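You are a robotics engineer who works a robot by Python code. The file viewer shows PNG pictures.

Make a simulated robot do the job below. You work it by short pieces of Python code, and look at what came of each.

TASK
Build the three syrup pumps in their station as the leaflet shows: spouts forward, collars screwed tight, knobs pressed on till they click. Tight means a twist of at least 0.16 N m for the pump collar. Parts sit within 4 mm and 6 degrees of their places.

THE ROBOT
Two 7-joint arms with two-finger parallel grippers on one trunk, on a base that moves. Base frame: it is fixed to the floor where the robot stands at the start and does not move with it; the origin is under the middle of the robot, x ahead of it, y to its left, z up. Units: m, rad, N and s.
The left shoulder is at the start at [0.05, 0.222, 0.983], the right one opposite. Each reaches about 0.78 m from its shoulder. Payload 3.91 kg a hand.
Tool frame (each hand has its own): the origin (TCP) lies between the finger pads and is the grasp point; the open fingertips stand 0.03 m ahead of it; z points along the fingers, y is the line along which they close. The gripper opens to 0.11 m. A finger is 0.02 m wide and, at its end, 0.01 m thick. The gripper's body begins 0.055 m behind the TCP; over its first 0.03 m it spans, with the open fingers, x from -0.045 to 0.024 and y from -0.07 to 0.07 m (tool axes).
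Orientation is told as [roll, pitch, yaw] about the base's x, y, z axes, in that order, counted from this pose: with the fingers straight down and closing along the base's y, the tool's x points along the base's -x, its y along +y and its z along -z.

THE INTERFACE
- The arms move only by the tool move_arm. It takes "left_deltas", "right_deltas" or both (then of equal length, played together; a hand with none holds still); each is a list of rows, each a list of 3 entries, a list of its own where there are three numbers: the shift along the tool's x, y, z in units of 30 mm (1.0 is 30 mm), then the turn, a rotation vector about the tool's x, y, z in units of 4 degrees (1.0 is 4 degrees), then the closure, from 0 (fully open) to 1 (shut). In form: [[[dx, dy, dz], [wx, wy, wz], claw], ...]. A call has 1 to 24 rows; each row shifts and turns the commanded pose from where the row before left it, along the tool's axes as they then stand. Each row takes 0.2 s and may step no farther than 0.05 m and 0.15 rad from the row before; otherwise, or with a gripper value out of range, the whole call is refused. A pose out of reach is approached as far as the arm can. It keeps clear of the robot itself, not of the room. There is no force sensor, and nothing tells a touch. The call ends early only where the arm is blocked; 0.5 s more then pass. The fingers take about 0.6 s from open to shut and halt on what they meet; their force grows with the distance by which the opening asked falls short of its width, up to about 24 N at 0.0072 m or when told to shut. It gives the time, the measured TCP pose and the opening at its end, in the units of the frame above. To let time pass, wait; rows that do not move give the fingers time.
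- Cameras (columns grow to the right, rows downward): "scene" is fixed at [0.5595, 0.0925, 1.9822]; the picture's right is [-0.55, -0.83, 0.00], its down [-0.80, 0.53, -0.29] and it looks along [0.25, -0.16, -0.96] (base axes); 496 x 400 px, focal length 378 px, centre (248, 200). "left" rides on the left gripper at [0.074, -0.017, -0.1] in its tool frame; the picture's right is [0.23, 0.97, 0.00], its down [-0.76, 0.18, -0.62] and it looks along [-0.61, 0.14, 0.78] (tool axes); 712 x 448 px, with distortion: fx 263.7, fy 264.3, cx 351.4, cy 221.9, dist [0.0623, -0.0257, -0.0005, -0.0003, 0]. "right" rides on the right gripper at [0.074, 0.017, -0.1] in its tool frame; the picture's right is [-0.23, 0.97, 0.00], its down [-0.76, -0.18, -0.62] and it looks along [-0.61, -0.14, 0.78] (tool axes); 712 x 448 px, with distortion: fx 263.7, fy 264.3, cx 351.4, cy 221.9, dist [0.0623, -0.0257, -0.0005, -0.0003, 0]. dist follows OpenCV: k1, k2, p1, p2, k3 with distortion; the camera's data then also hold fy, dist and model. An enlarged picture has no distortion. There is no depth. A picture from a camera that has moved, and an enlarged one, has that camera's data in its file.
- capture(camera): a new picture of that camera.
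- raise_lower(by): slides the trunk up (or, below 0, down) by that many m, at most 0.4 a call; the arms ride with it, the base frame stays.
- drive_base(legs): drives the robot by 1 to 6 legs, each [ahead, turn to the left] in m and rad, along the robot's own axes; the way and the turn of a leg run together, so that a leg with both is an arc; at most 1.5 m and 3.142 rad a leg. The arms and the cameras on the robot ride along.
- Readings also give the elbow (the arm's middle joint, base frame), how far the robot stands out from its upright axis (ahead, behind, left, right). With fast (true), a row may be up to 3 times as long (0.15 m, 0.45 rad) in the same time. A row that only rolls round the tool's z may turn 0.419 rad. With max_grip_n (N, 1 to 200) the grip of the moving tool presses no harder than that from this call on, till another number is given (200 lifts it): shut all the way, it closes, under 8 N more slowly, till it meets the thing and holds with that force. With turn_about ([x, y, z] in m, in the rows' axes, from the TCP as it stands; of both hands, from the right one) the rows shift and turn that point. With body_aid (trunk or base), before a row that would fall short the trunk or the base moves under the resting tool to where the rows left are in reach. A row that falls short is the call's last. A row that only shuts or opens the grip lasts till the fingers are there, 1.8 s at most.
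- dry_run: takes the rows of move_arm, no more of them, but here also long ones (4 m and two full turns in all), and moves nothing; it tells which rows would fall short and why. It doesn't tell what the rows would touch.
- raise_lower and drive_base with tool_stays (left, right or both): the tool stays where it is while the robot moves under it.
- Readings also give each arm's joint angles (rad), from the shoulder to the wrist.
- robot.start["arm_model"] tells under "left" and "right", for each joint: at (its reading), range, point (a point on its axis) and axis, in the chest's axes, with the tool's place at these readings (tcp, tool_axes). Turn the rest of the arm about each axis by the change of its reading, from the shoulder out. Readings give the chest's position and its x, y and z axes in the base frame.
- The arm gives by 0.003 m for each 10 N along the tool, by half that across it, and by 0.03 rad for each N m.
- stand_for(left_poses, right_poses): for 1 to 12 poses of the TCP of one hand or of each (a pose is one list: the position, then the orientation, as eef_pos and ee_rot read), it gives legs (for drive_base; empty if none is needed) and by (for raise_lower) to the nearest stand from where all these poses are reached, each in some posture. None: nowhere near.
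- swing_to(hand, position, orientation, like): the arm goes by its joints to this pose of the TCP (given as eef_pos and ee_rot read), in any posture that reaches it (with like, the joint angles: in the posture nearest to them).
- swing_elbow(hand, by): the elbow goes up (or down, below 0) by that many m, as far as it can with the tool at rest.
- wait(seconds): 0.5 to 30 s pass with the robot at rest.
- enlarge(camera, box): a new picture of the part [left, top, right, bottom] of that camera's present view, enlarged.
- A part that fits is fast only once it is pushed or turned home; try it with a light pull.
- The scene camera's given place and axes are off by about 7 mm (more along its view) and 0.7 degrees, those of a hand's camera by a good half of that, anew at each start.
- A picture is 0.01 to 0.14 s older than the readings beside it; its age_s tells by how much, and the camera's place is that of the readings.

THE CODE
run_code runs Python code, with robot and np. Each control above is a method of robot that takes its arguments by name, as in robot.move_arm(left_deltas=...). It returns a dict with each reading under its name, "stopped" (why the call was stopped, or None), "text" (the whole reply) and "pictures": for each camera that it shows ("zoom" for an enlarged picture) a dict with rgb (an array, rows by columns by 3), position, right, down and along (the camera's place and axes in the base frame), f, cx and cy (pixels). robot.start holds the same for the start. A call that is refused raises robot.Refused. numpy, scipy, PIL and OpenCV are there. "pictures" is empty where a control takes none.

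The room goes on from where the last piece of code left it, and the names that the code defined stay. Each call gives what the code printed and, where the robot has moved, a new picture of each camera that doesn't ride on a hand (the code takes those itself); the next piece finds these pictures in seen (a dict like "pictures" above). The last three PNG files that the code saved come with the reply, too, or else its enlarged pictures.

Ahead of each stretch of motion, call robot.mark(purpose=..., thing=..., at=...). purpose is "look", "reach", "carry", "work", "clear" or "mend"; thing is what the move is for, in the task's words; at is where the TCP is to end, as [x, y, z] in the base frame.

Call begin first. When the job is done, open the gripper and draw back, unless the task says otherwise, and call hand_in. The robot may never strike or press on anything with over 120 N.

Request:
begin()

```text
The code runs in /workdir/runs/start0.
t: 0.0
left_eef_pos: [0.4572, 0.0843, 1.042]
left_ee_rot: [0.0, 0.0, 0.001]
left_opening: 0.11
left_joint angles: [1.988, 0.326, -1.353, 1.26, 1.869, -2.011, 1.045]
left_elbow: [0.3111, 0.2983, 1.1042]
right_eef_pos: [0.3297, -0.3287, 1.1117]
right_ee_rot: [0.001, 0.0, 0.0]
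right_opening: 0.11
right_joint angles: [-0.112, 2.297, 0.663, 1.599, -0.773, 1.93, -2.665]
right_elbow: [0.0862, -0.4373, 1.1868]
trunk travel left (down, up): [-0.225, 0.257]
robot x, y, heading: [0.0014, -0.0008, 0.004]
stands out: [0.504, 0.293, 0.368, 0.51]
chest position: [0.0002, 0.0003, 0.9838]
chest axes: [[1.0, 0.0, 0.0], [0.0, 1.0, 0.0], [0.0, 0.0, 1.0]]
at 0 s; pictures: scene
```

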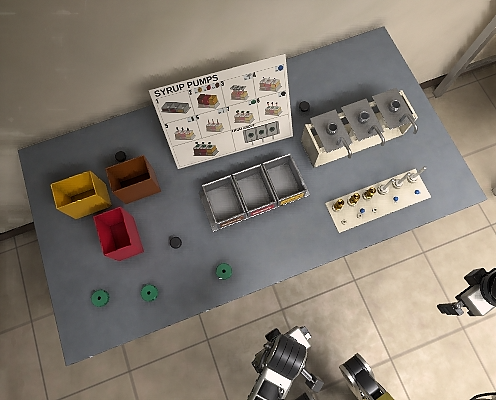

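```python
from PIL import Image
import json
def save(p,name): Image.fromarray(np.asarray(p['rgb']).astype('uint8')).save(name)
print({k:v for k,v in robot.start.items() if k not in('pictures',)})
r=robot.enlarge(camera='scene',box=[140,45,300,175]); save(r['pictures']['zoom'],'a.png')
print({k:v for k,v in r['pictures']['zoom'].items() if k!='rgb'}, r['pictures']['zoom']['rgb'].shape)
r=robot.enlarge(camera='scene',box=[290,80,440,240]); save(r['pictures']['zoom'],'b.png')
r=robot.enlarge(camera='scene',box=[40,140,320,320]); save(r['pictures']['zoom'],'c.png')
```

```text
{'stopped': None, 'text': 't: 0.0\nleft_eef_pos: [0.4572, 0.0843, 1.042]\nleft_ee_rot: [0.0, 0.0, 0.001]\nleft_opening: 0.11\nleft_joint angles: [1.988, 0.326, -1.353, 1.26, 1.869, -2.011, 1.045]\nleft_elbow: [0.3111, 0.2983, 1.1042]\nright_eef_pos: [0.3297, -0.3287, 1.1117]\nright_ee_rot: [0.001, 0.0, 0.0]\nright_opening: 0.11\nright_joint angles: [-0.112, 2.297, 0.663, 1.599, -0.773, 1.93, -2.665]\nright_elbow: [0.0862, -0.4373, 1.1868]\ntrunk travel left (down, up): [-0.225, 0.257]\nrobot x, y, heading: [0.0014, -0.0008, 0.004]\nstands out: [0.504, 0.293, 0.368, 0.51]\nchest position: [0.0002, 0.0003, 0.9838]\nchest axes: [[1.0, 0.0, 0.0], [0.0, 1.0, 0.0], [0.0, 0.0, 1.0]]', 't': 0.0, 'left_eef_pos': [0.4572, 0.0843, 1.042], 'left_ee_rot': [0.0, 0.0, 0.001], 'left_opening': 0.11, 'left_joint angles': [1.988, 0.326, -1.353, 1.26, 1.869, -2.011, 1.045], 'left_elbow': [0.3111, 0.2983, 1.1042], 'right_eef_pos': [0.3297, -0.3287, 1.1117], 'right_ee_rot': [0.001, 0.0, 0.0], 'right_opening': 0.11, 'right_joint angles': [-0.112, 2.297, 0.663, 1.599, -0.773, 1.93, -2.665], 'right_elbow': [0.0862, -0.4373, 1.1868], 'trunk travel left (down, up)': [-0.225, 0.257], 'robot x, y, heading': [0.0014, -0.0008, 0.004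], 'stands out': [0.504, 0.293, 0.368, 0.51], 'chest position': [0.0002, 0.0003, 0.9838], 'chest axes': [[1.0, 0.0, 0.0], [0.0, 1.0, 0.0], [0.0, 0.0, 1.0]], 'arm_model': {'left': {'at': [1.98741, 0.3262, -1.3535, 1.26083, 1.86942, -2.0101, 1.04598], 'range': [[-1.15192, 2.96706], [-0.40143, 2.56563], [-2.56563, 2.56563], [0.03491, 2.51327], [-2.86234, 2.86234], [-2.00713, 2.00713], [-3.00197, 3.00197]], 'point': [[0.05, 0.1578, 0.0], [0.05, 0.2222, 0.0], [0.1273, 0.2508, 0.0342], [0.3118, 0.2991, 0.1205], [0.3689, 0.2387, 0.1651], [0.4577, 0.0853, 0.2483], [0.4577, 0.0853, 0.1933]], 'axis': [[0.0, -1.0, 0.0], [-0.4046, 0.0, 0.9145], [-0.8663, -0.3204, -0.3833], [0.4583, -0.2042, -0.865], [-0.4536, 0.7832, -0.4252], [-0.8654, -0.5012, 0.0001], [0.0001, 0.0, 1.0]], 'slides': [False, False, False, False, False, False, False], 'tcp': [0.4577, 0.0853, 0.0583], 'tool_axes': [[-1.0, -0.0001, 0.0001], [-0.0001, 1.0, 0.0], [-0.0001, 0.0, -1.0]]}, 'right': {'at': [-0.11153, 2.2972, 0.66253, 1.59785, -0.77388, 1.92981, -2.66582], 'range': [[-1.15192, 2.96706], [-0.40143, 2.56563], [-2.56563, 2.56563], [0.03491, 2.51327], [-2.86234, 2.86234], [-2.00713, 2.00713], [-3.00197, 3.00197]], 'point': [[0.05, -0.1578, 0.0], [0.05, -0.2222, 0.0], [0.0566, -0.289, 0.0589], [0.0887, -0.4365, 0.2038], [0.1673, -0.4118, 0.2496], [0.3303, -0.3278, 0.3184], [0.3304, -0.3278, 0.2634]], 'axis': [[0.0, -1.0, 0.0], [-0.9938, 0.0, 0.1112], [0.0739, -0.7476, 0.66], [-0.5457, 0.5237, 0.6542], [0.8324, 0.4286, 0.3512], [-0.4577, 0.8891, -0.0002], [0.0, -0.0002, -1.0]], 'slides': [False, False, False, False, False, False, False], 'tcp': [0.3304, -0.3279, 0.1284], 'tool_axes': [[-1.0, 0.0003, 0.0], [0.0003, 1.0, -0.0002], [0.0, -0.0002, -1.0]]}}}
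{'position': array([0.5595, 0.0925, 1.9822]), 'right': array([-0.554 , -0.8325,  0.    ]), 'down': array([-0.7955,  0.5294, -0.2949]), 'along': array([ 0.2455, -0.1634, -0.9555]), 'f': 1163.4, 'cx': 334.2, 'cy': 476.9, 'age_s': 0.059} (400, 496, 3)
at 0 s; pictures: a.png, b.png, c.png
```

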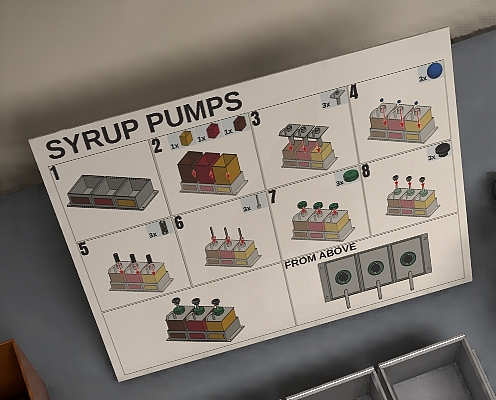

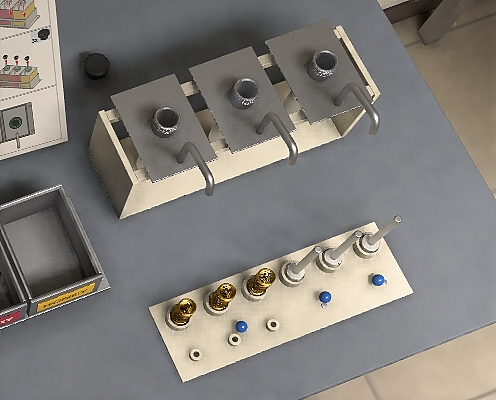

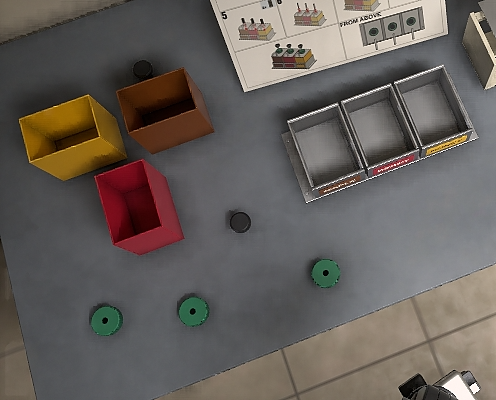

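```python
def zoom(cam,box,name=None,up=2):
    r=robot.enlarge(camera=cam,box=box); p=r['pictures']['zoom']
    if name:
        im=Image.fromarray(np.asarray(p['rgb']).astype('uint8'))
        if up!=1: im=im.resize((im.width*up,im.height*up),Image.LANCZOS)
        im.save(name)
    return p
zoom('scene',[150,70,226,132],'a.png');zoom('scene',[215,52,291,114],'b.png');zoom('scene',[160,108,236,170],'c.png')
```

```text
at 0 s; pictures: a.png, b.png, c.png
```

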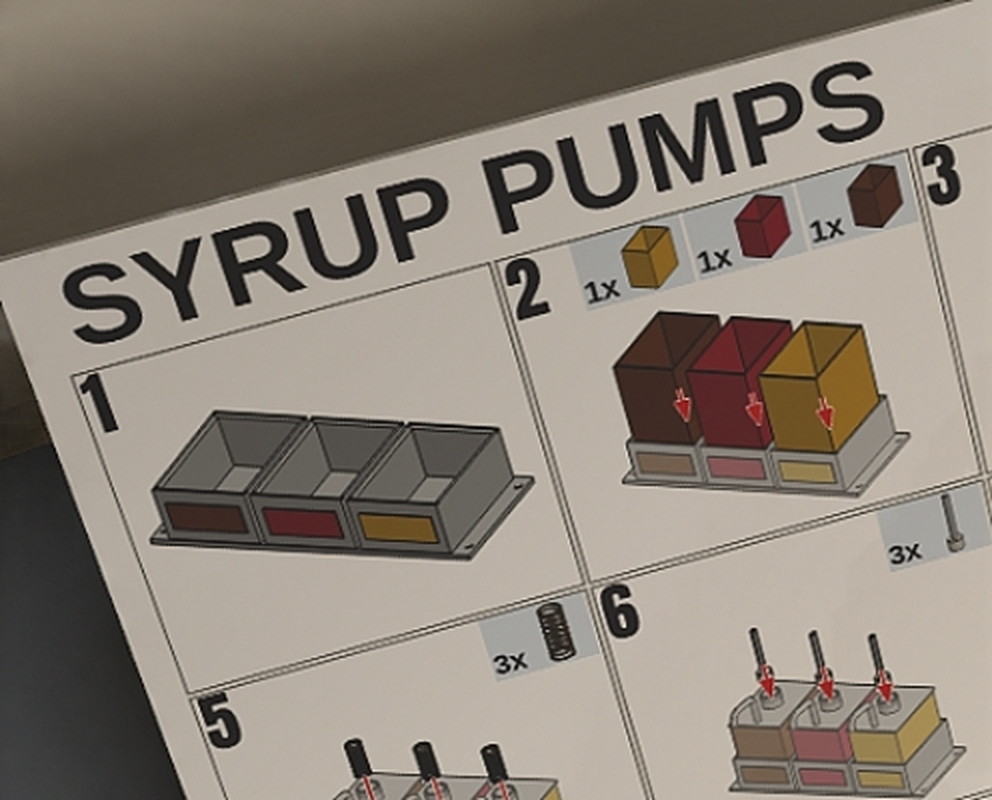

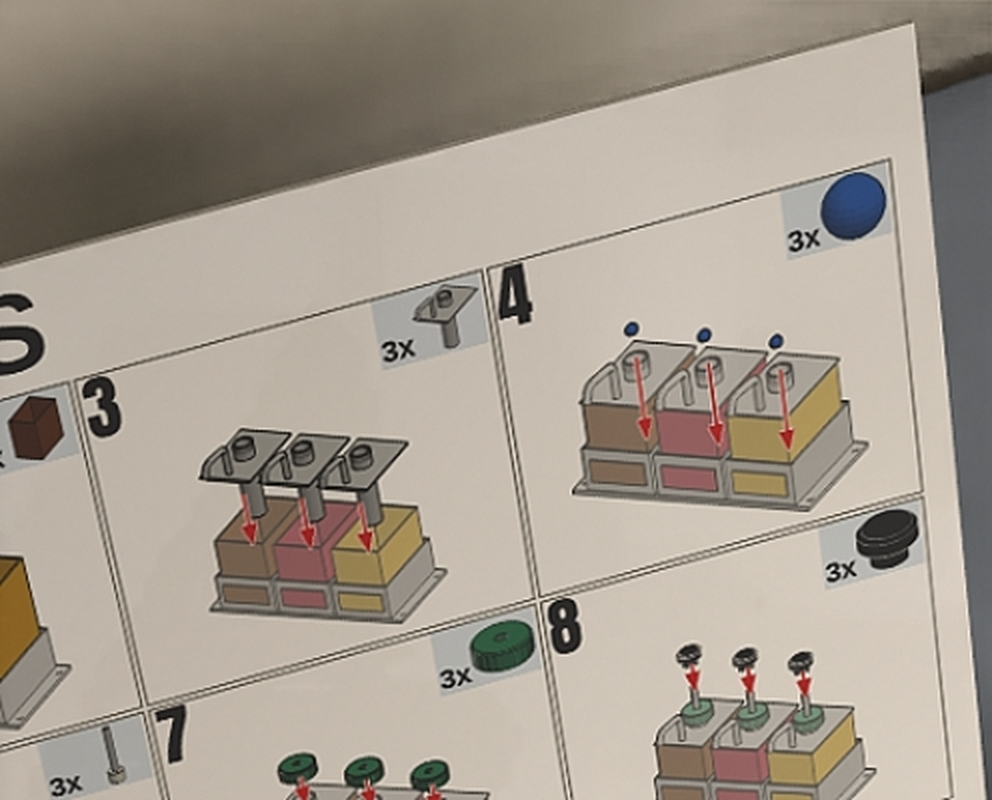

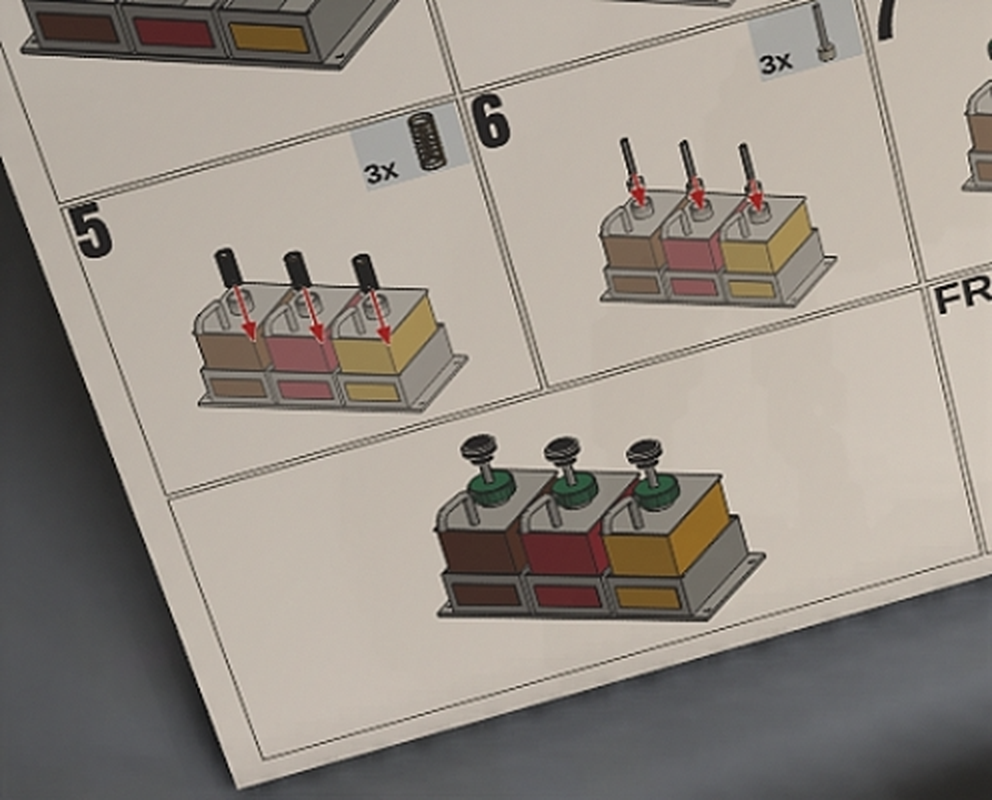

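```python
zoom('scene',[220,92,296,154],'a.png');zoom('scene',[320,175,396,237],'b.png');zoom('scene',[362,158,438,220],'c.png')
```

```text
at 0 s; pictures: a.png, b.png, c.png
```

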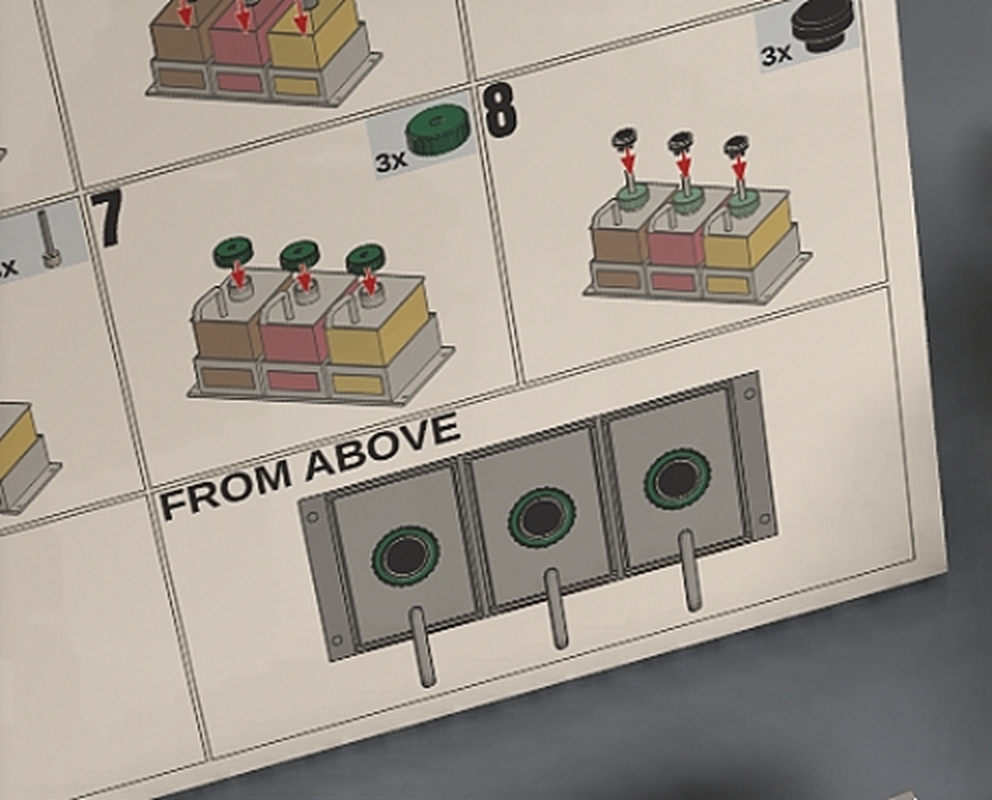

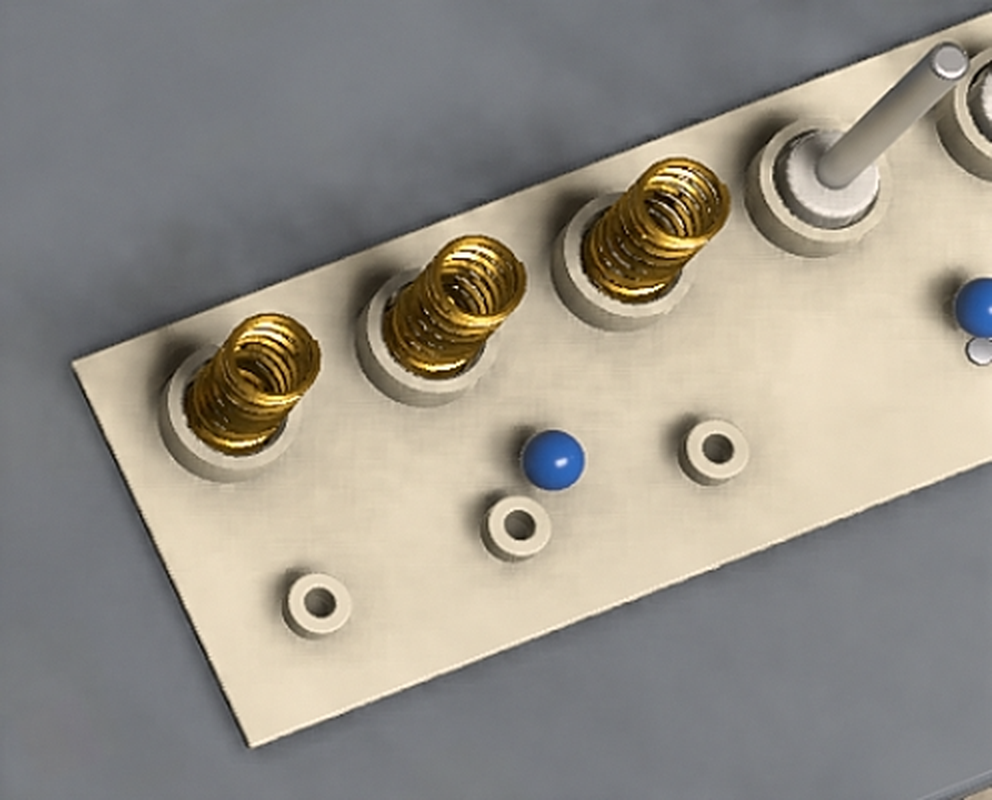

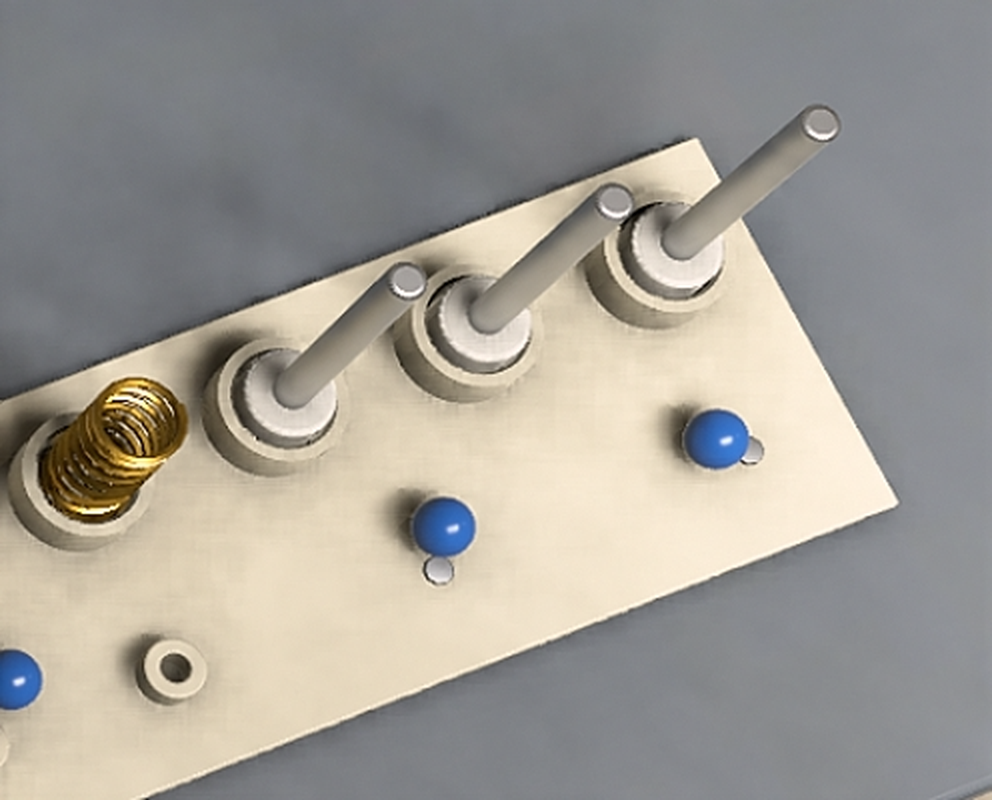

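```python
zoom('scene',[385,180,425,212],'a.png');zoom('scene',[296,88,366,158],'b.png');zoom('scene',[355,80,425,150],'c.png')
```

```text
at 0 s; pictures: a.png, b.png, c.png
```

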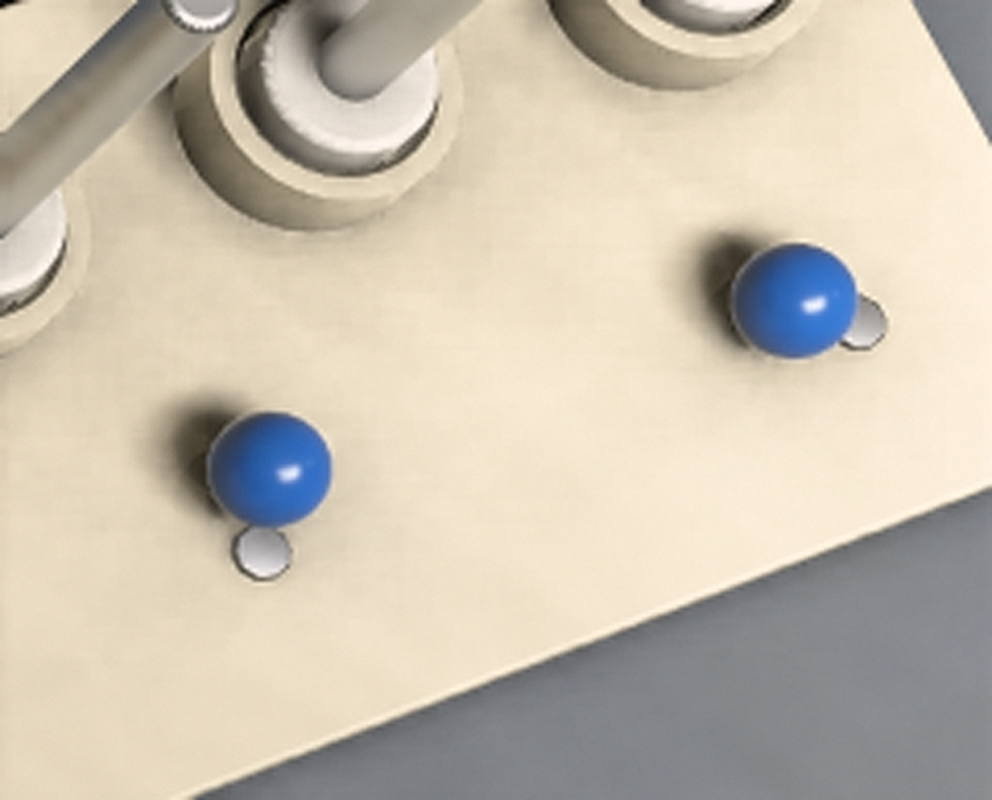

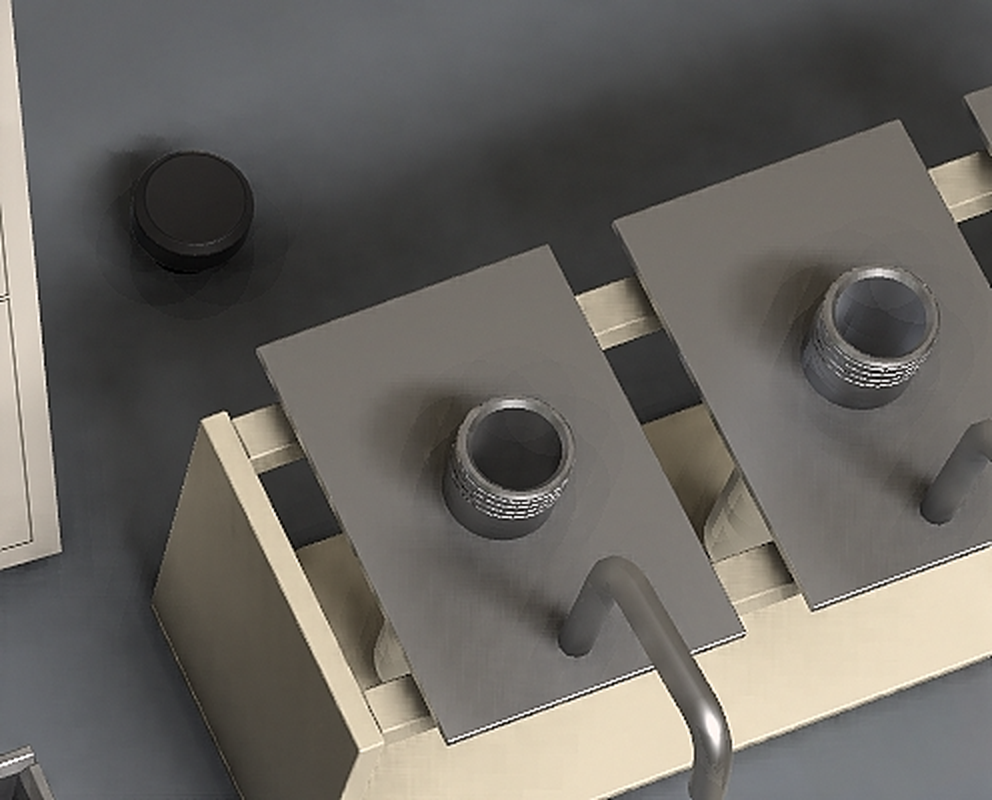

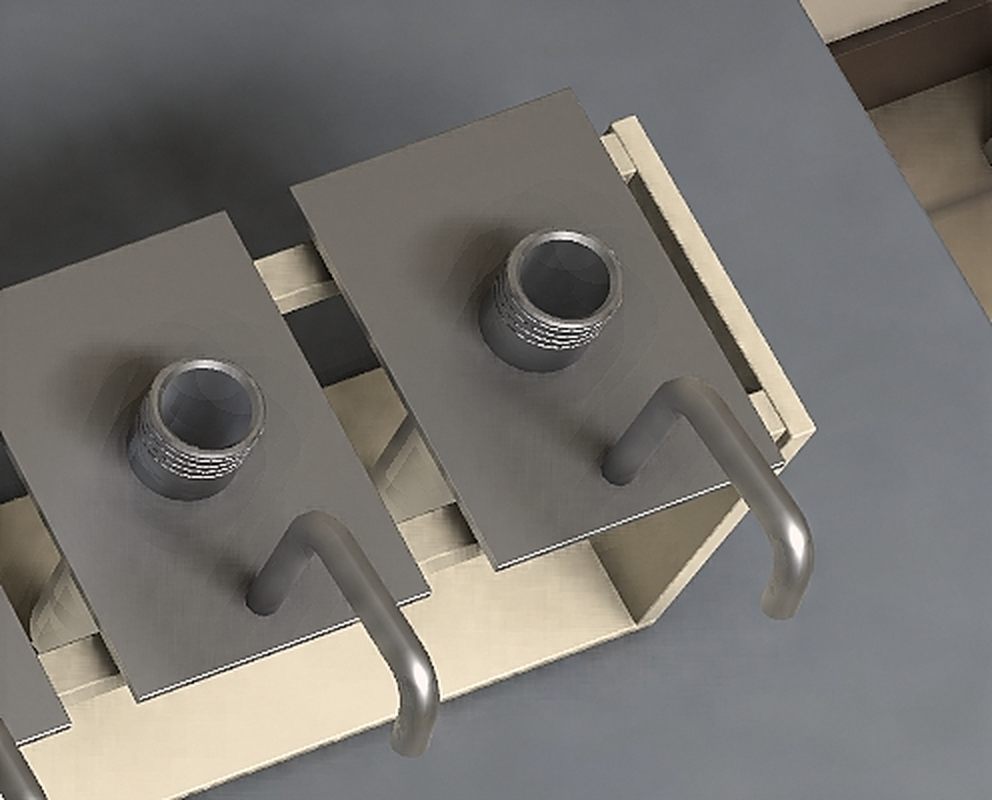

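```python
zoom('scene',[45,140,175,270],'a.png');zoom('scene',[190,140,320,240],'b.png');zoom('scene',[135,225,245,310],'c.png')
```

```text
at 0 s; pictures: a.png, b.png, c.png
```

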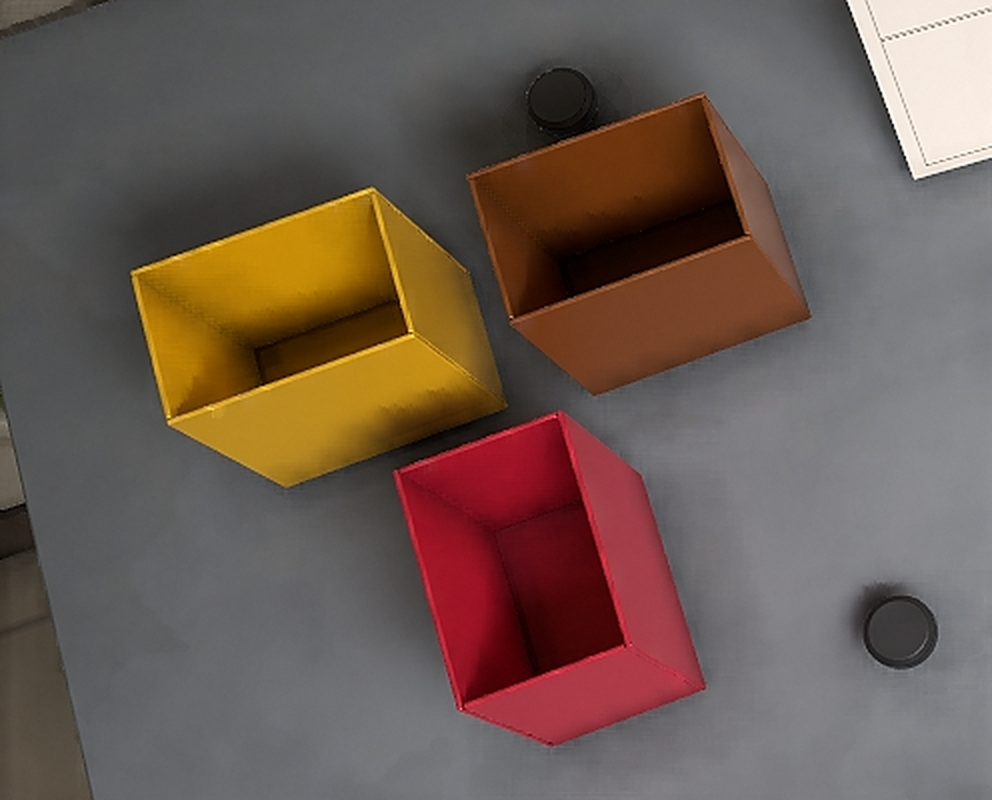

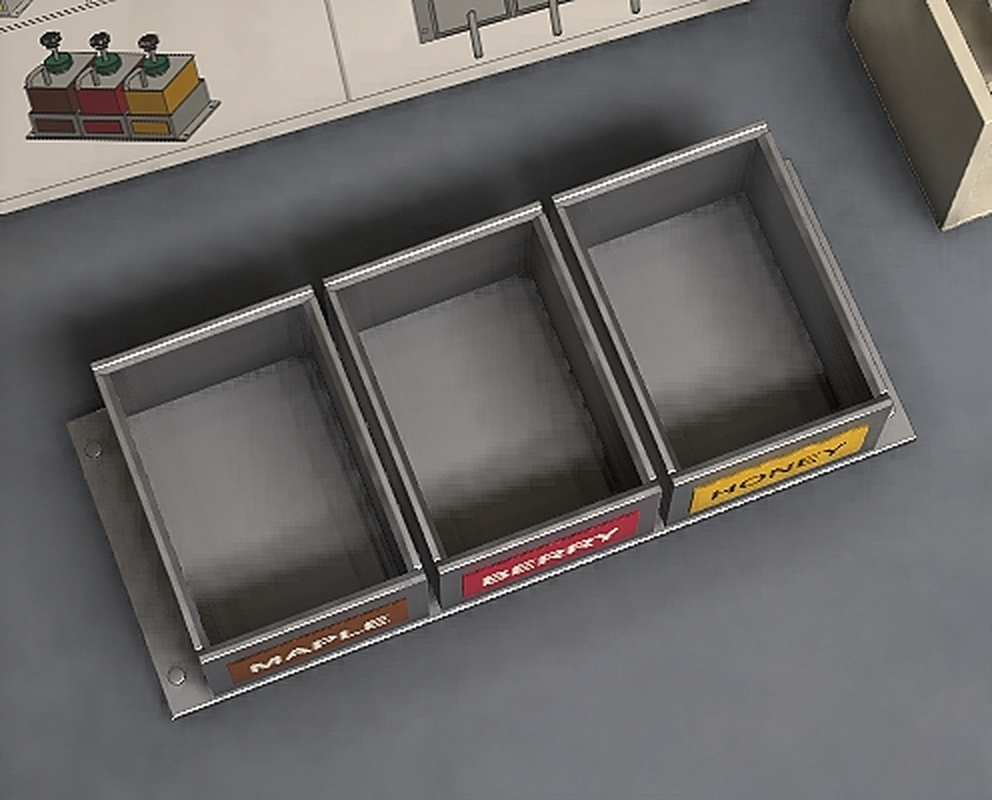

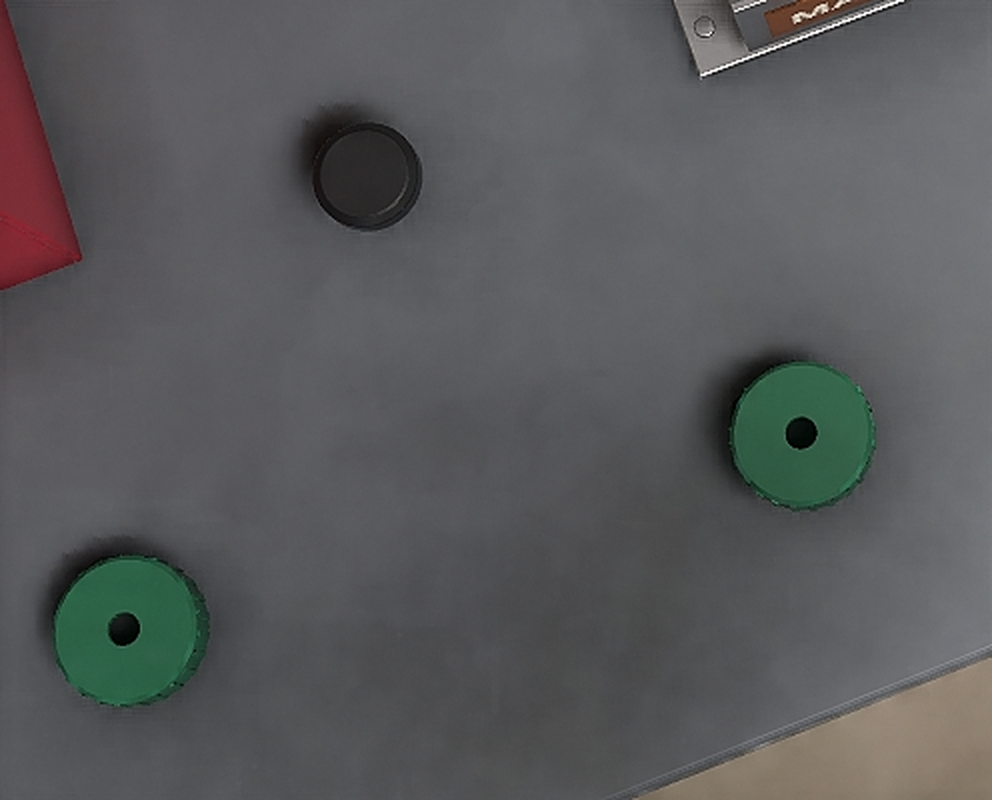

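```python
for c,n in (('left','a.png'),('right','b.png')):
    r=robot.capture(camera=c); p=r['pictures'][c]; save(p,n); print({k:v for k,v in p.items() if k!='rgb'})
print(r.keys())
p=robot.capture(camera='scene')['pictures']['scene']; print({k:v for k,v in p.items() if k!='rgb'})
Image.fromarray(p['rgb']).resize((1488,1200),Image.LANCZOS).save('c.png')
```

```text
{'position': array([0.3845, 0.0676, 1.1415]), 'right': array([-0.2287,  0.9735,  0.0014]), 'down': array([0.761 , 0.1779, 0.6238]), 'along': array([ 0.6071,  0.1438, -0.7815]), 'f': 263.7, 'cx': 351.4, 'cy': 221.9, 'fy': 264.3, 'dist': array([ 0.0623, -0.0257, -0.0005, -0.0003,  0.    ]), 'model': 'radial', 'age_s': 0.046}
{'position': array([ 0.2563, -0.311 ,  1.2109]), 'right': array([2.276e-01, 9.738e-01, 8.000e-04]), 'down': array([ 0.7614, -0.1785,  0.6232]), 'along': array([ 0.6069, -0.1413, -0.7821]), 'f': 263.7, 'cx': 351.4, 'cy': 221.9, 'fy': 264.3, 'dist': array([ 0.0623, -0.0257, -0.0005, -0.0003,  0.    ]), 'model': 'radial', 'age_s': 0.048}
dict_keys(['stopped', 'text', 'taken', 'pictures'])
{'position': array([0.5595, 0.0925, 1.9822]), 'right': array([-0.554 , -0.8325,  0.    ]), 'down': array([-0.7955,  0.5294, -0.2949]), 'along': array([ 0.2455, -0.1634, -0.9555]), 'f': 378.1, 'cx': 248.0, 'cy': 200.0, 'age_s': 0.059}
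at 0 s; pictures: a.png, b.png, c.png
```

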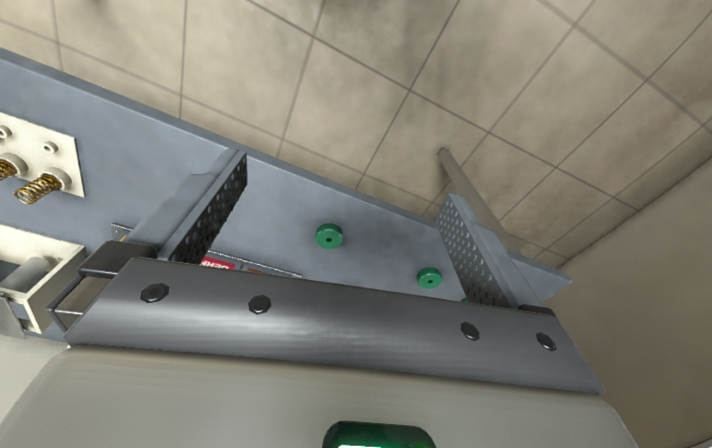

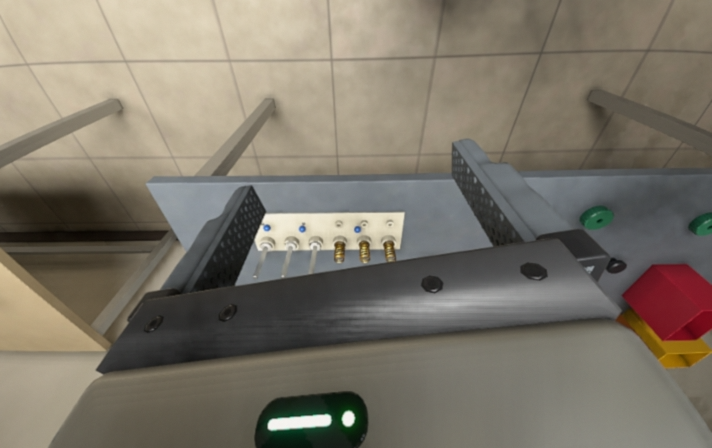

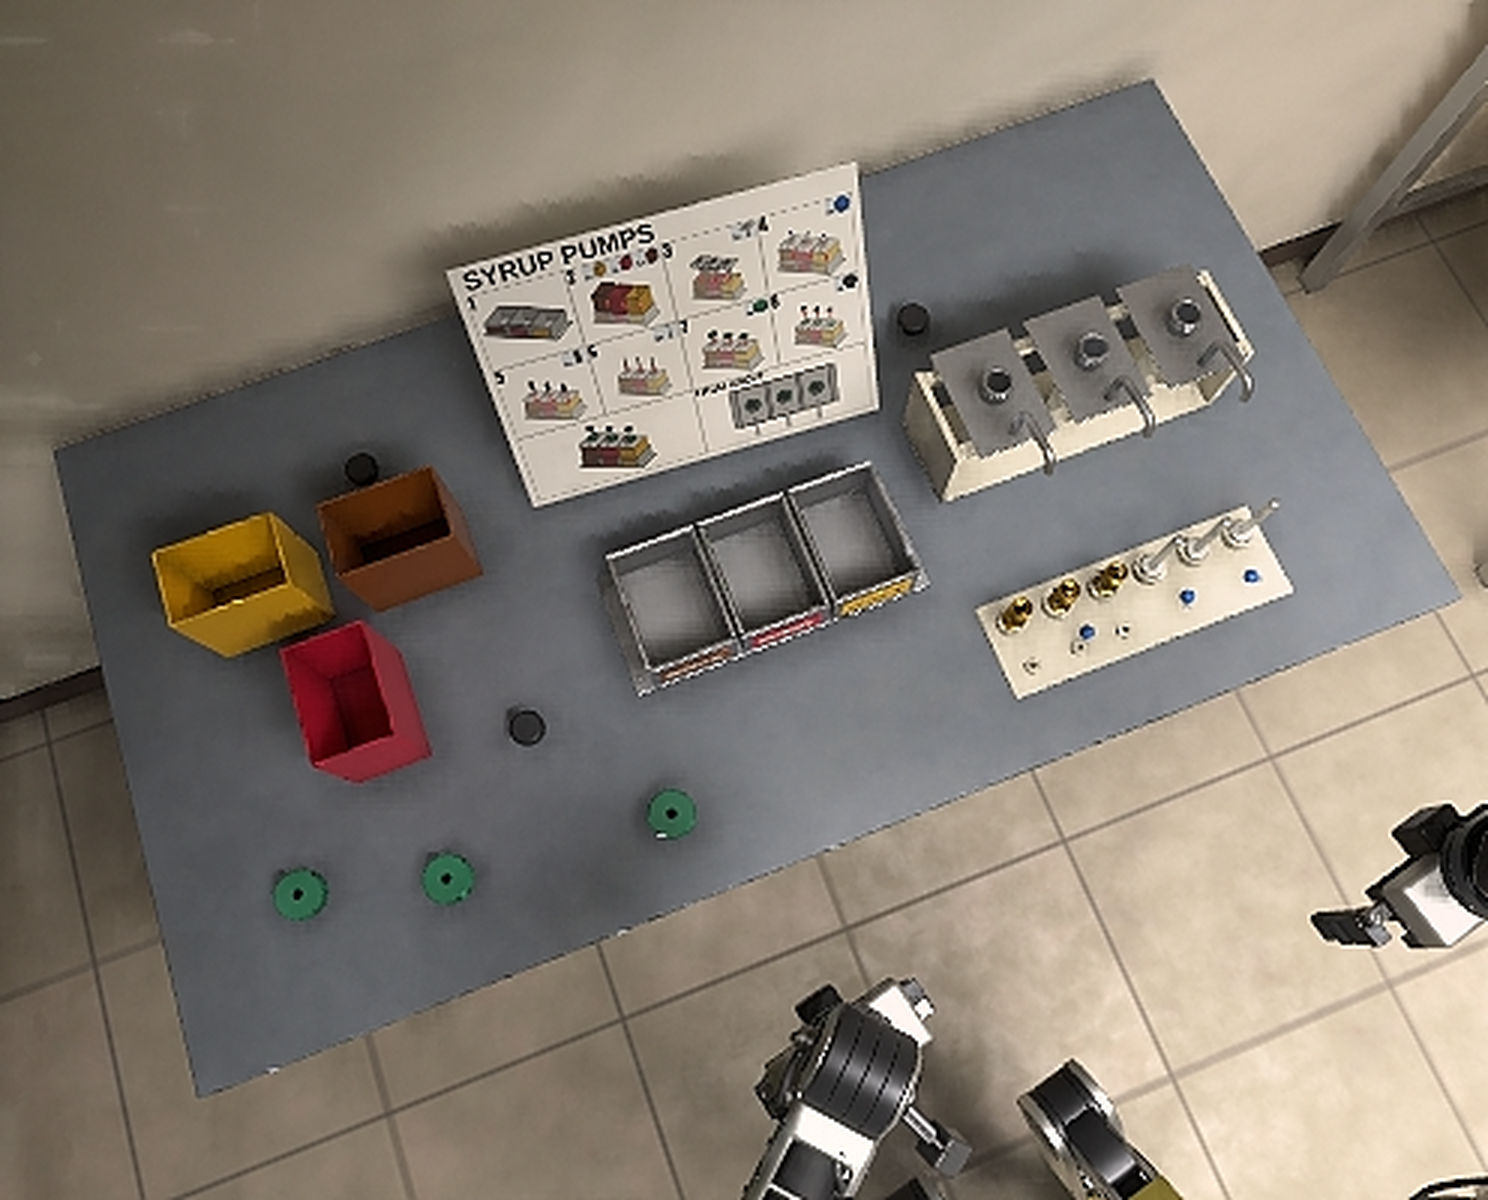

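```python
import cv2
from scipy.spatial.transform import Rotation as Rot
np.set_printoptions(precision=4,suppress=True,linewidth=160)
def ray(p,u,v):
    if 'dist' in p and p.get('dist') is not None and np.any(p['dist']):
        K=np.array([[p['f'],0,p['cx']],[0,p.get('fy',p['f']),p['cy']],[0,0,1]])
        x,y=cv2.undistortPoints(np.array([[[u,v]]],float),K,np.array(p['dist'],float))[0,0]
    else:
        x=(u-p['cx'])/p['f']; y=(v-p['cy'])/p.get('fy',p['f'])
    d=np.array(p['along'])+x*np.array(p['right'])+y*np.array(p['down'])
    return np.array(p['position'],float),d/np.linalg.norm(d)
def proj(p,X):
    X=np.atleast_2d(X)-np.array(p['position'])
    c=np.stack([X@p['right'],X@p['down'],X@p['along']],1)
    x=c[:,0]/c[:,2];y=c[:,1]/c[:,2]
    if 'dist' in p and p.get('dist') is not None and np.any(p['dist']):
        k1,k2,p1,p2,k3=p['dist']; r2=x*x+y*y; f=1+k1*r2+k2*r2*r2+k3*r2**3
        x,y=x*f+2*p1*x*y+p2*(r2+2*x*x), y*f+p1*(r2+2*y*y)+2*p2*x*y
    return np.stack([p['f']*x+p['cx'],p.get('fy',p['f'])*y+p['cy']],1)
def onz(p,u,v,z):
    o,d=ray(p,u,v); return o+d*(z-o[2])/d[2]
def tri(rays):
    A=np.zeros((3,3));b=np.zeros(3)
    for o,d in rays:
        M=np.eye(3)-np.outer(d,d);A+=M;b+=M@o
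    X=np.linalg.solve(A,b)
    return X,[float(np.linalg.norm((np.eye(3)-np.outer(d,d))@(X-o))) for o,d in rays]
pR1=zoom('right',[250,190,420,280],'a.png')
pL1=zoom('left',[0,100,150,340],'b.png')
pL2=zoom('left',[290,200,470,310],'c.png')
for p in (pR1,pL1,pL2): print(p['rgb'].shape,{k:v for k,v in p.items() if k!='rgb'})
```

```text
(449, 712, 3) {'position': array([ 0.2563, -0.311 ,  1.2109]), 'right': array([0.2276, 0.9738, 0.0008]), 'down': array([ 0.7614, -0.1785,  0.6232]), 'along': array([ 0.6069, -0.1413, -0.7821]), 'f': 1111.7, 'cx': 423.7, 'cy': 169.5, 'age_s': 0.048}
(449, 712, 3) {'position': array([0.3845, 0.0676, 1.1415]), 'right': array([-0.2287,  0.9735,  0.0014]), 'down': array([0.761 , 0.1779, 0.6238]), 'along': array([ 0.6071,  0.1438, -0.7815]), 'f': 507.9, 'cx': 714.5, 'cy': 227.5, 'age_s': 0.046}
(449, 712, 3) {'position': array([0.3845, 0.0676, 1.1415]), 'right': array([-0.2287,  0.9735,  0.0014]), 'down': array([0.761 , 0.1779, 0.6238]), 'along': array([ 0.6071,  0.1438, -0.7815]), 'f': 1051.9, 'cx': 243.9, 'cy': 93.7, 'age_s': 0.046}
at 0 s; pictures: a.png, b.png, c.png
```

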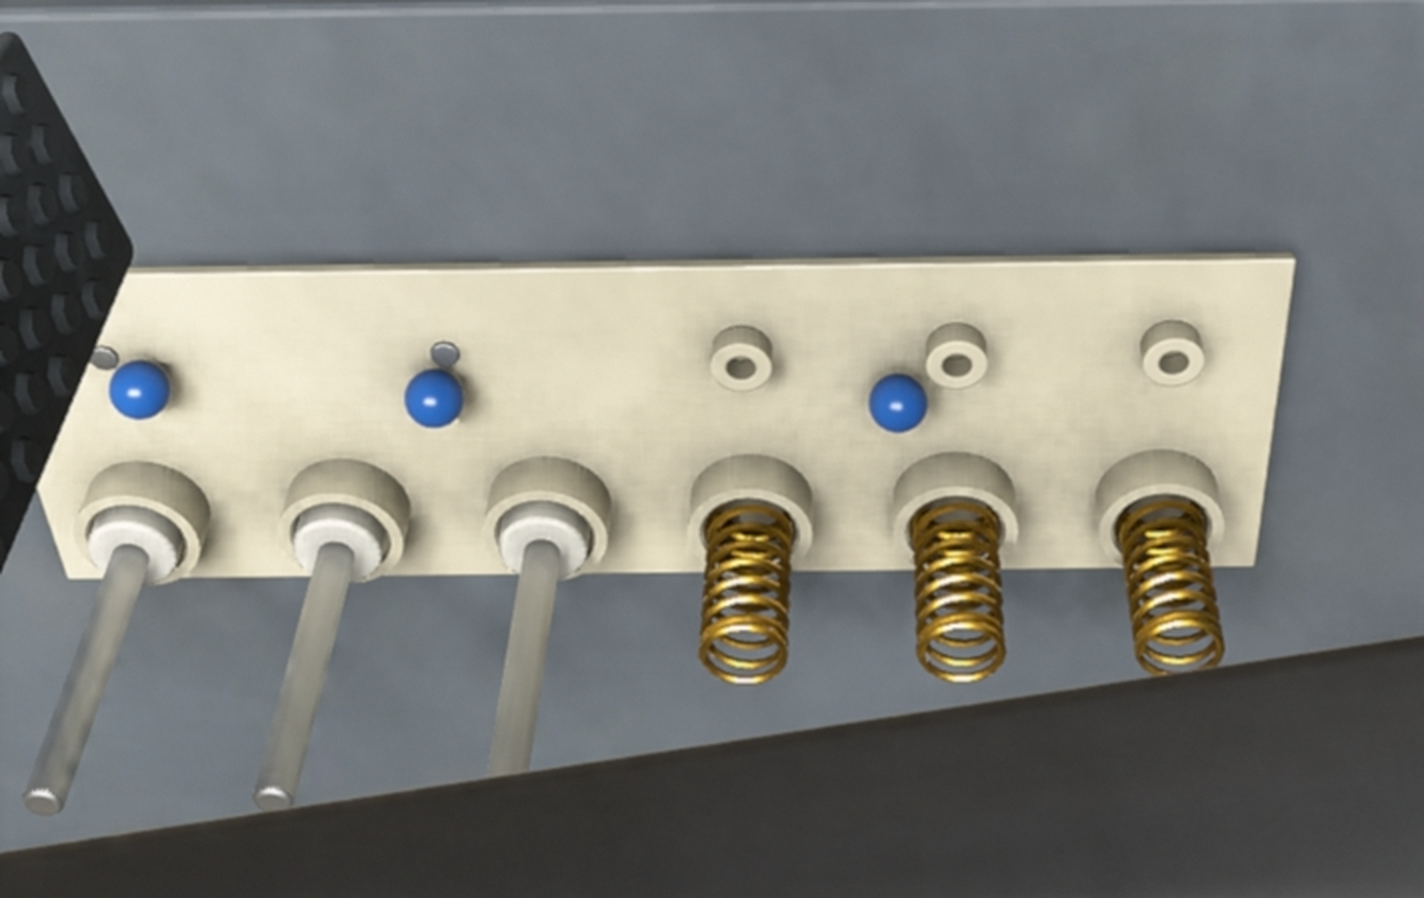

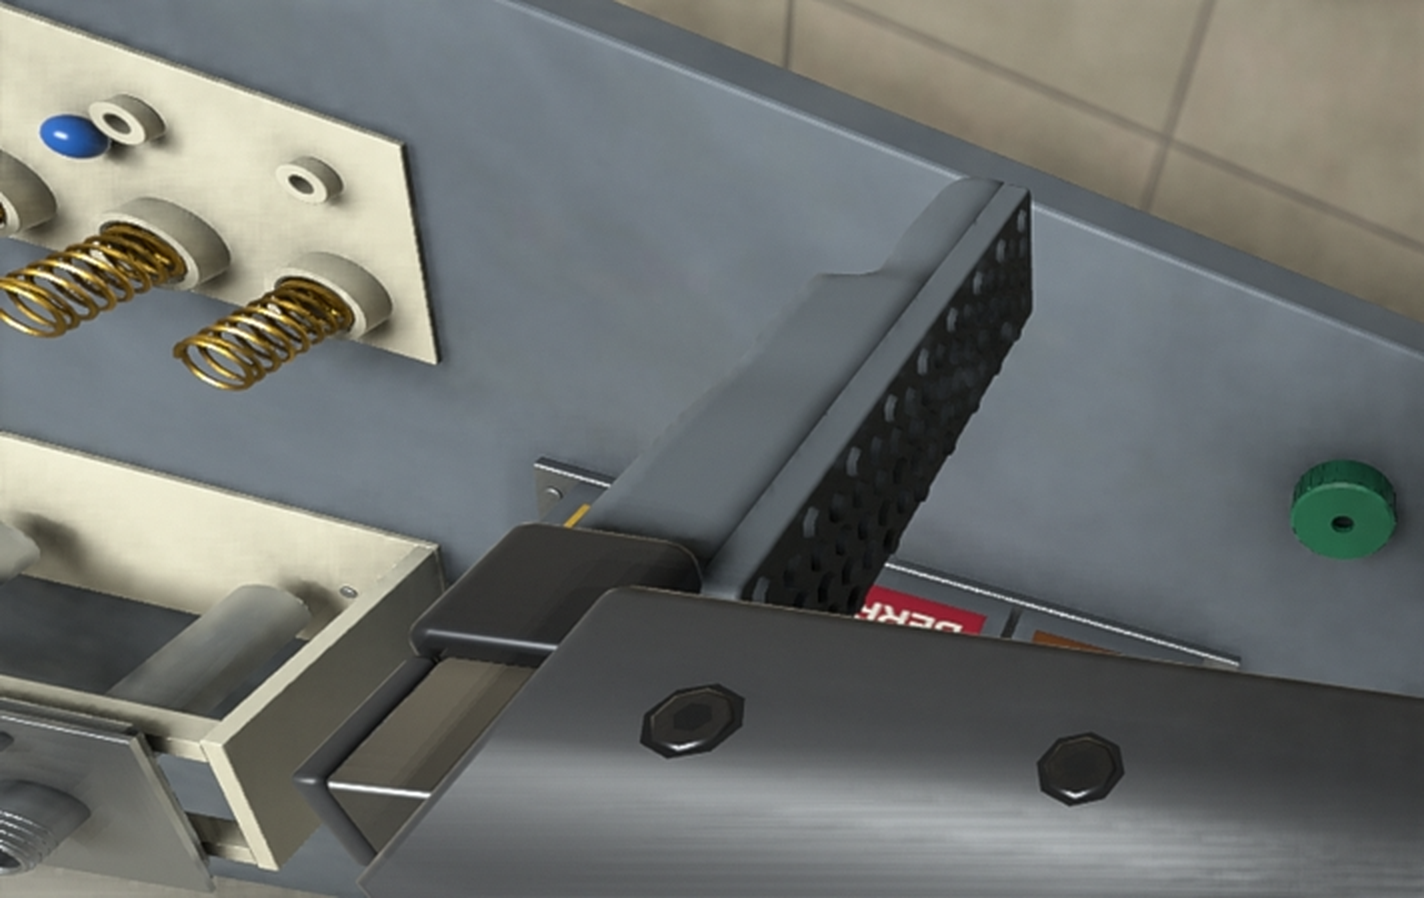

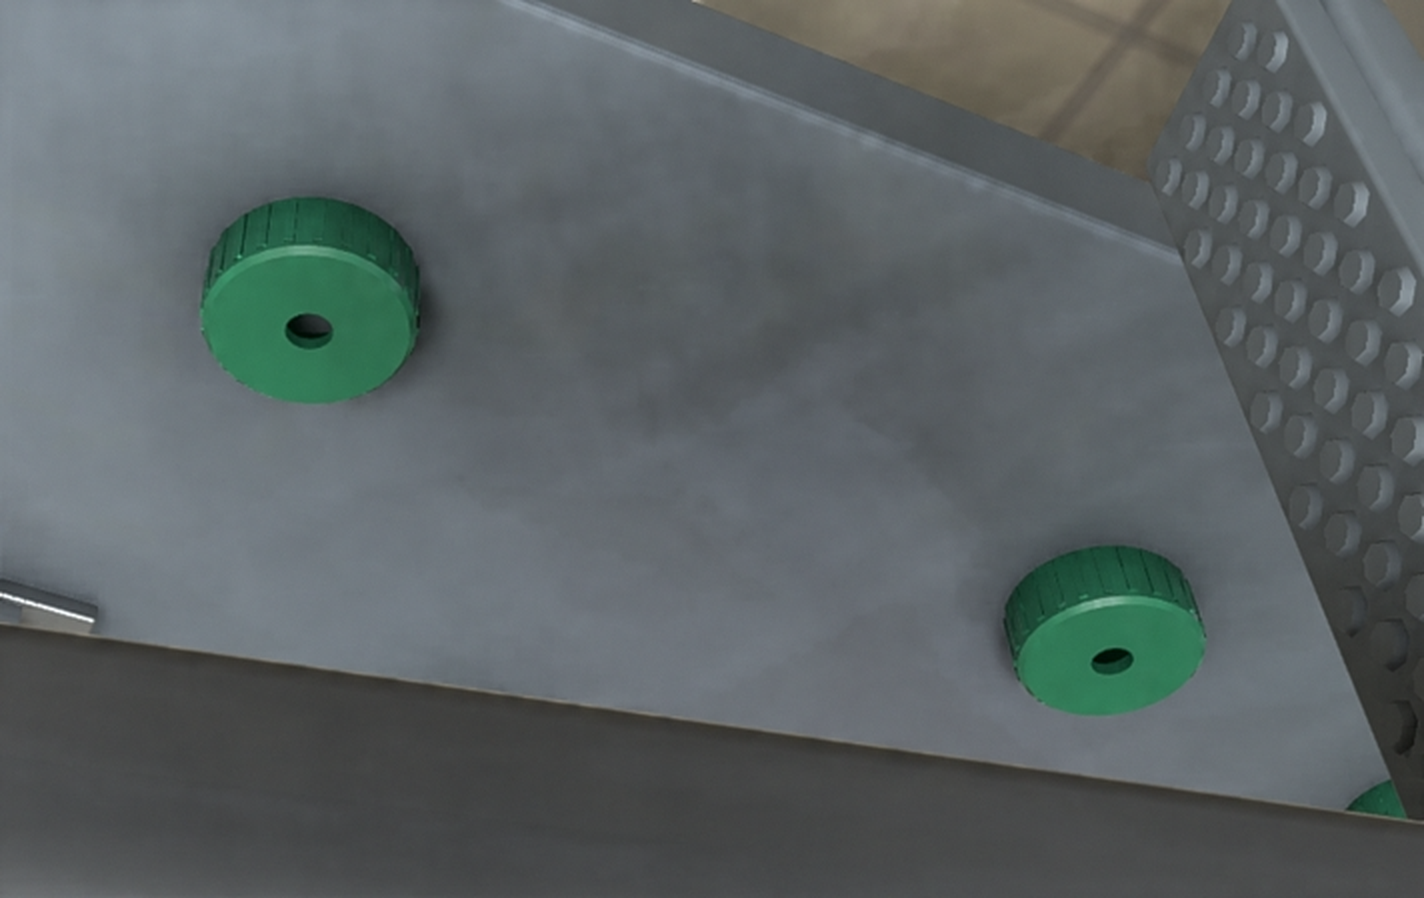

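```python
def up(p,k=2):
    q=dict(p); im=Image.fromarray(np.asarray(p['rgb']).astype('uint8'))
    q['rgb']=np.array(im.resize((im.width*k,im.height*k),Image.LANCZOS))
    q['f']=p['f']*k
    if 'fy' in p: q['fy']=p['fy']*k
    q['cx']=p['cx']*k; q['cy']=p['cy']*k
    return q
def zoom(cam,box,name=None,k=2):
    p=up(robot.enlarge(camera=cam,box=[float(b) for b in box])['pictures']['zoom'],k)
    if name: save(p,name)
    return p
pR1,pL1,pL2=up(pR1),up(pL1),up(pL2)
sA=zoom('scene',[320,175,396,237]); sB=zoom('scene',[362,158,438,220]); sC=zoom('scene',[135,225,245,310])
sJ=zoom('scene',[45,140,175,270]); sS=zoom('scene',[190,140,320,240]); sL1=zoom('scene',[296,88,366,158]); sL2=zoom('scene',[355,80,425,150])
def T(*a):
    X,e=tri([ray(*x) for x in a]); return X,np.round(np.array(e)*1000,1)
print('tray corner front-left',T((sA,250,746),(pR1,1295,258),(pL1,403,143)))
print('tray corner back-left',T((sA,73,362),(pR1,1254,565),(pL1,438,362)))
print('ring1',T((sA,320,602),(pR1,1173,361),(pL1,301,183)))
print('ring2',T((sA,519,525),(pR1,956,364),(pL1,115,122)))
print('ring3',T((sA,717,449),(pR1,741,367)))
print('ball1',T((sA,553,460),(pR1,898,402),(pL1,75,135)))
print('ball2',T((sB,443,527),(pR1,434,397)))
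print('ball3',T((sB,716,438),(pR1,139,389)))
print('rod3',T((sB,820,122),(pR1,43,801)))
print('rod2',T((sB,614,201),(pR1,273,797)))
print('collar',T((sC,801,433),(pL2,309,331)))
print('collar',T((sC,123,628),(pL2,1112,660)))
print('station corner',T((sS,173,718),(pL2,97,612)), T((sS,916,438),(pL1,537,462)))
```

```text
tray corner front-left (array([ 0.6135, -0.2861,  0.7626]), array([15.5, 11.9,  8.4]))
tray corner back-left (array([ 0.7203, -0.3089,  0.7628]), array([16.7, 12.5,  9.2]))
ring1 (array([ 0.6335, -0.321 ,  0.7714]), array([15.5, 12.5,  8.6]))
ring2 (array([ 0.622 , -0.3762,  0.7712]), array([15.3, 12.9,  8.4]))
ring3 (array([ 0.6044, -0.4313,  0.7754]), array([13.6, 13.6]))
ball1 (array([ 0.6311, -0.3938,  0.7709]), array([15.8, 13.1,  8.5]))
ball2 (array([ 0.5974, -0.5135,  0.7722]), array([14.2, 14.2]))
ball3 (array([ 0.5786, -0.59  ,  0.7687]), array([14.4, 14.4]))
rod3 (array([ 0.6267, -0.6122,  0.8622]), array([14., 14.]))
rod2 (array([ 0.6375, -0.5557,  0.8636]), array([13.8, 13.8]))
collar (array([0.7131, 0.0915, 0.7856]), array([11.5, 11.5]))
collar (array([0.7811, 0.3177, 0.7883]), array([11.6, 11.6]))
station corner (array([0.8449, 0.0541, 0.7667]), array([12.8, 12.8])) (array([ 0.7778, -0.2912,  0.7607]), array([11.9, 11.9]))
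at 0 s; pictures: 027_zoom.png, 028_zoom.png, 029_zoom.png
```

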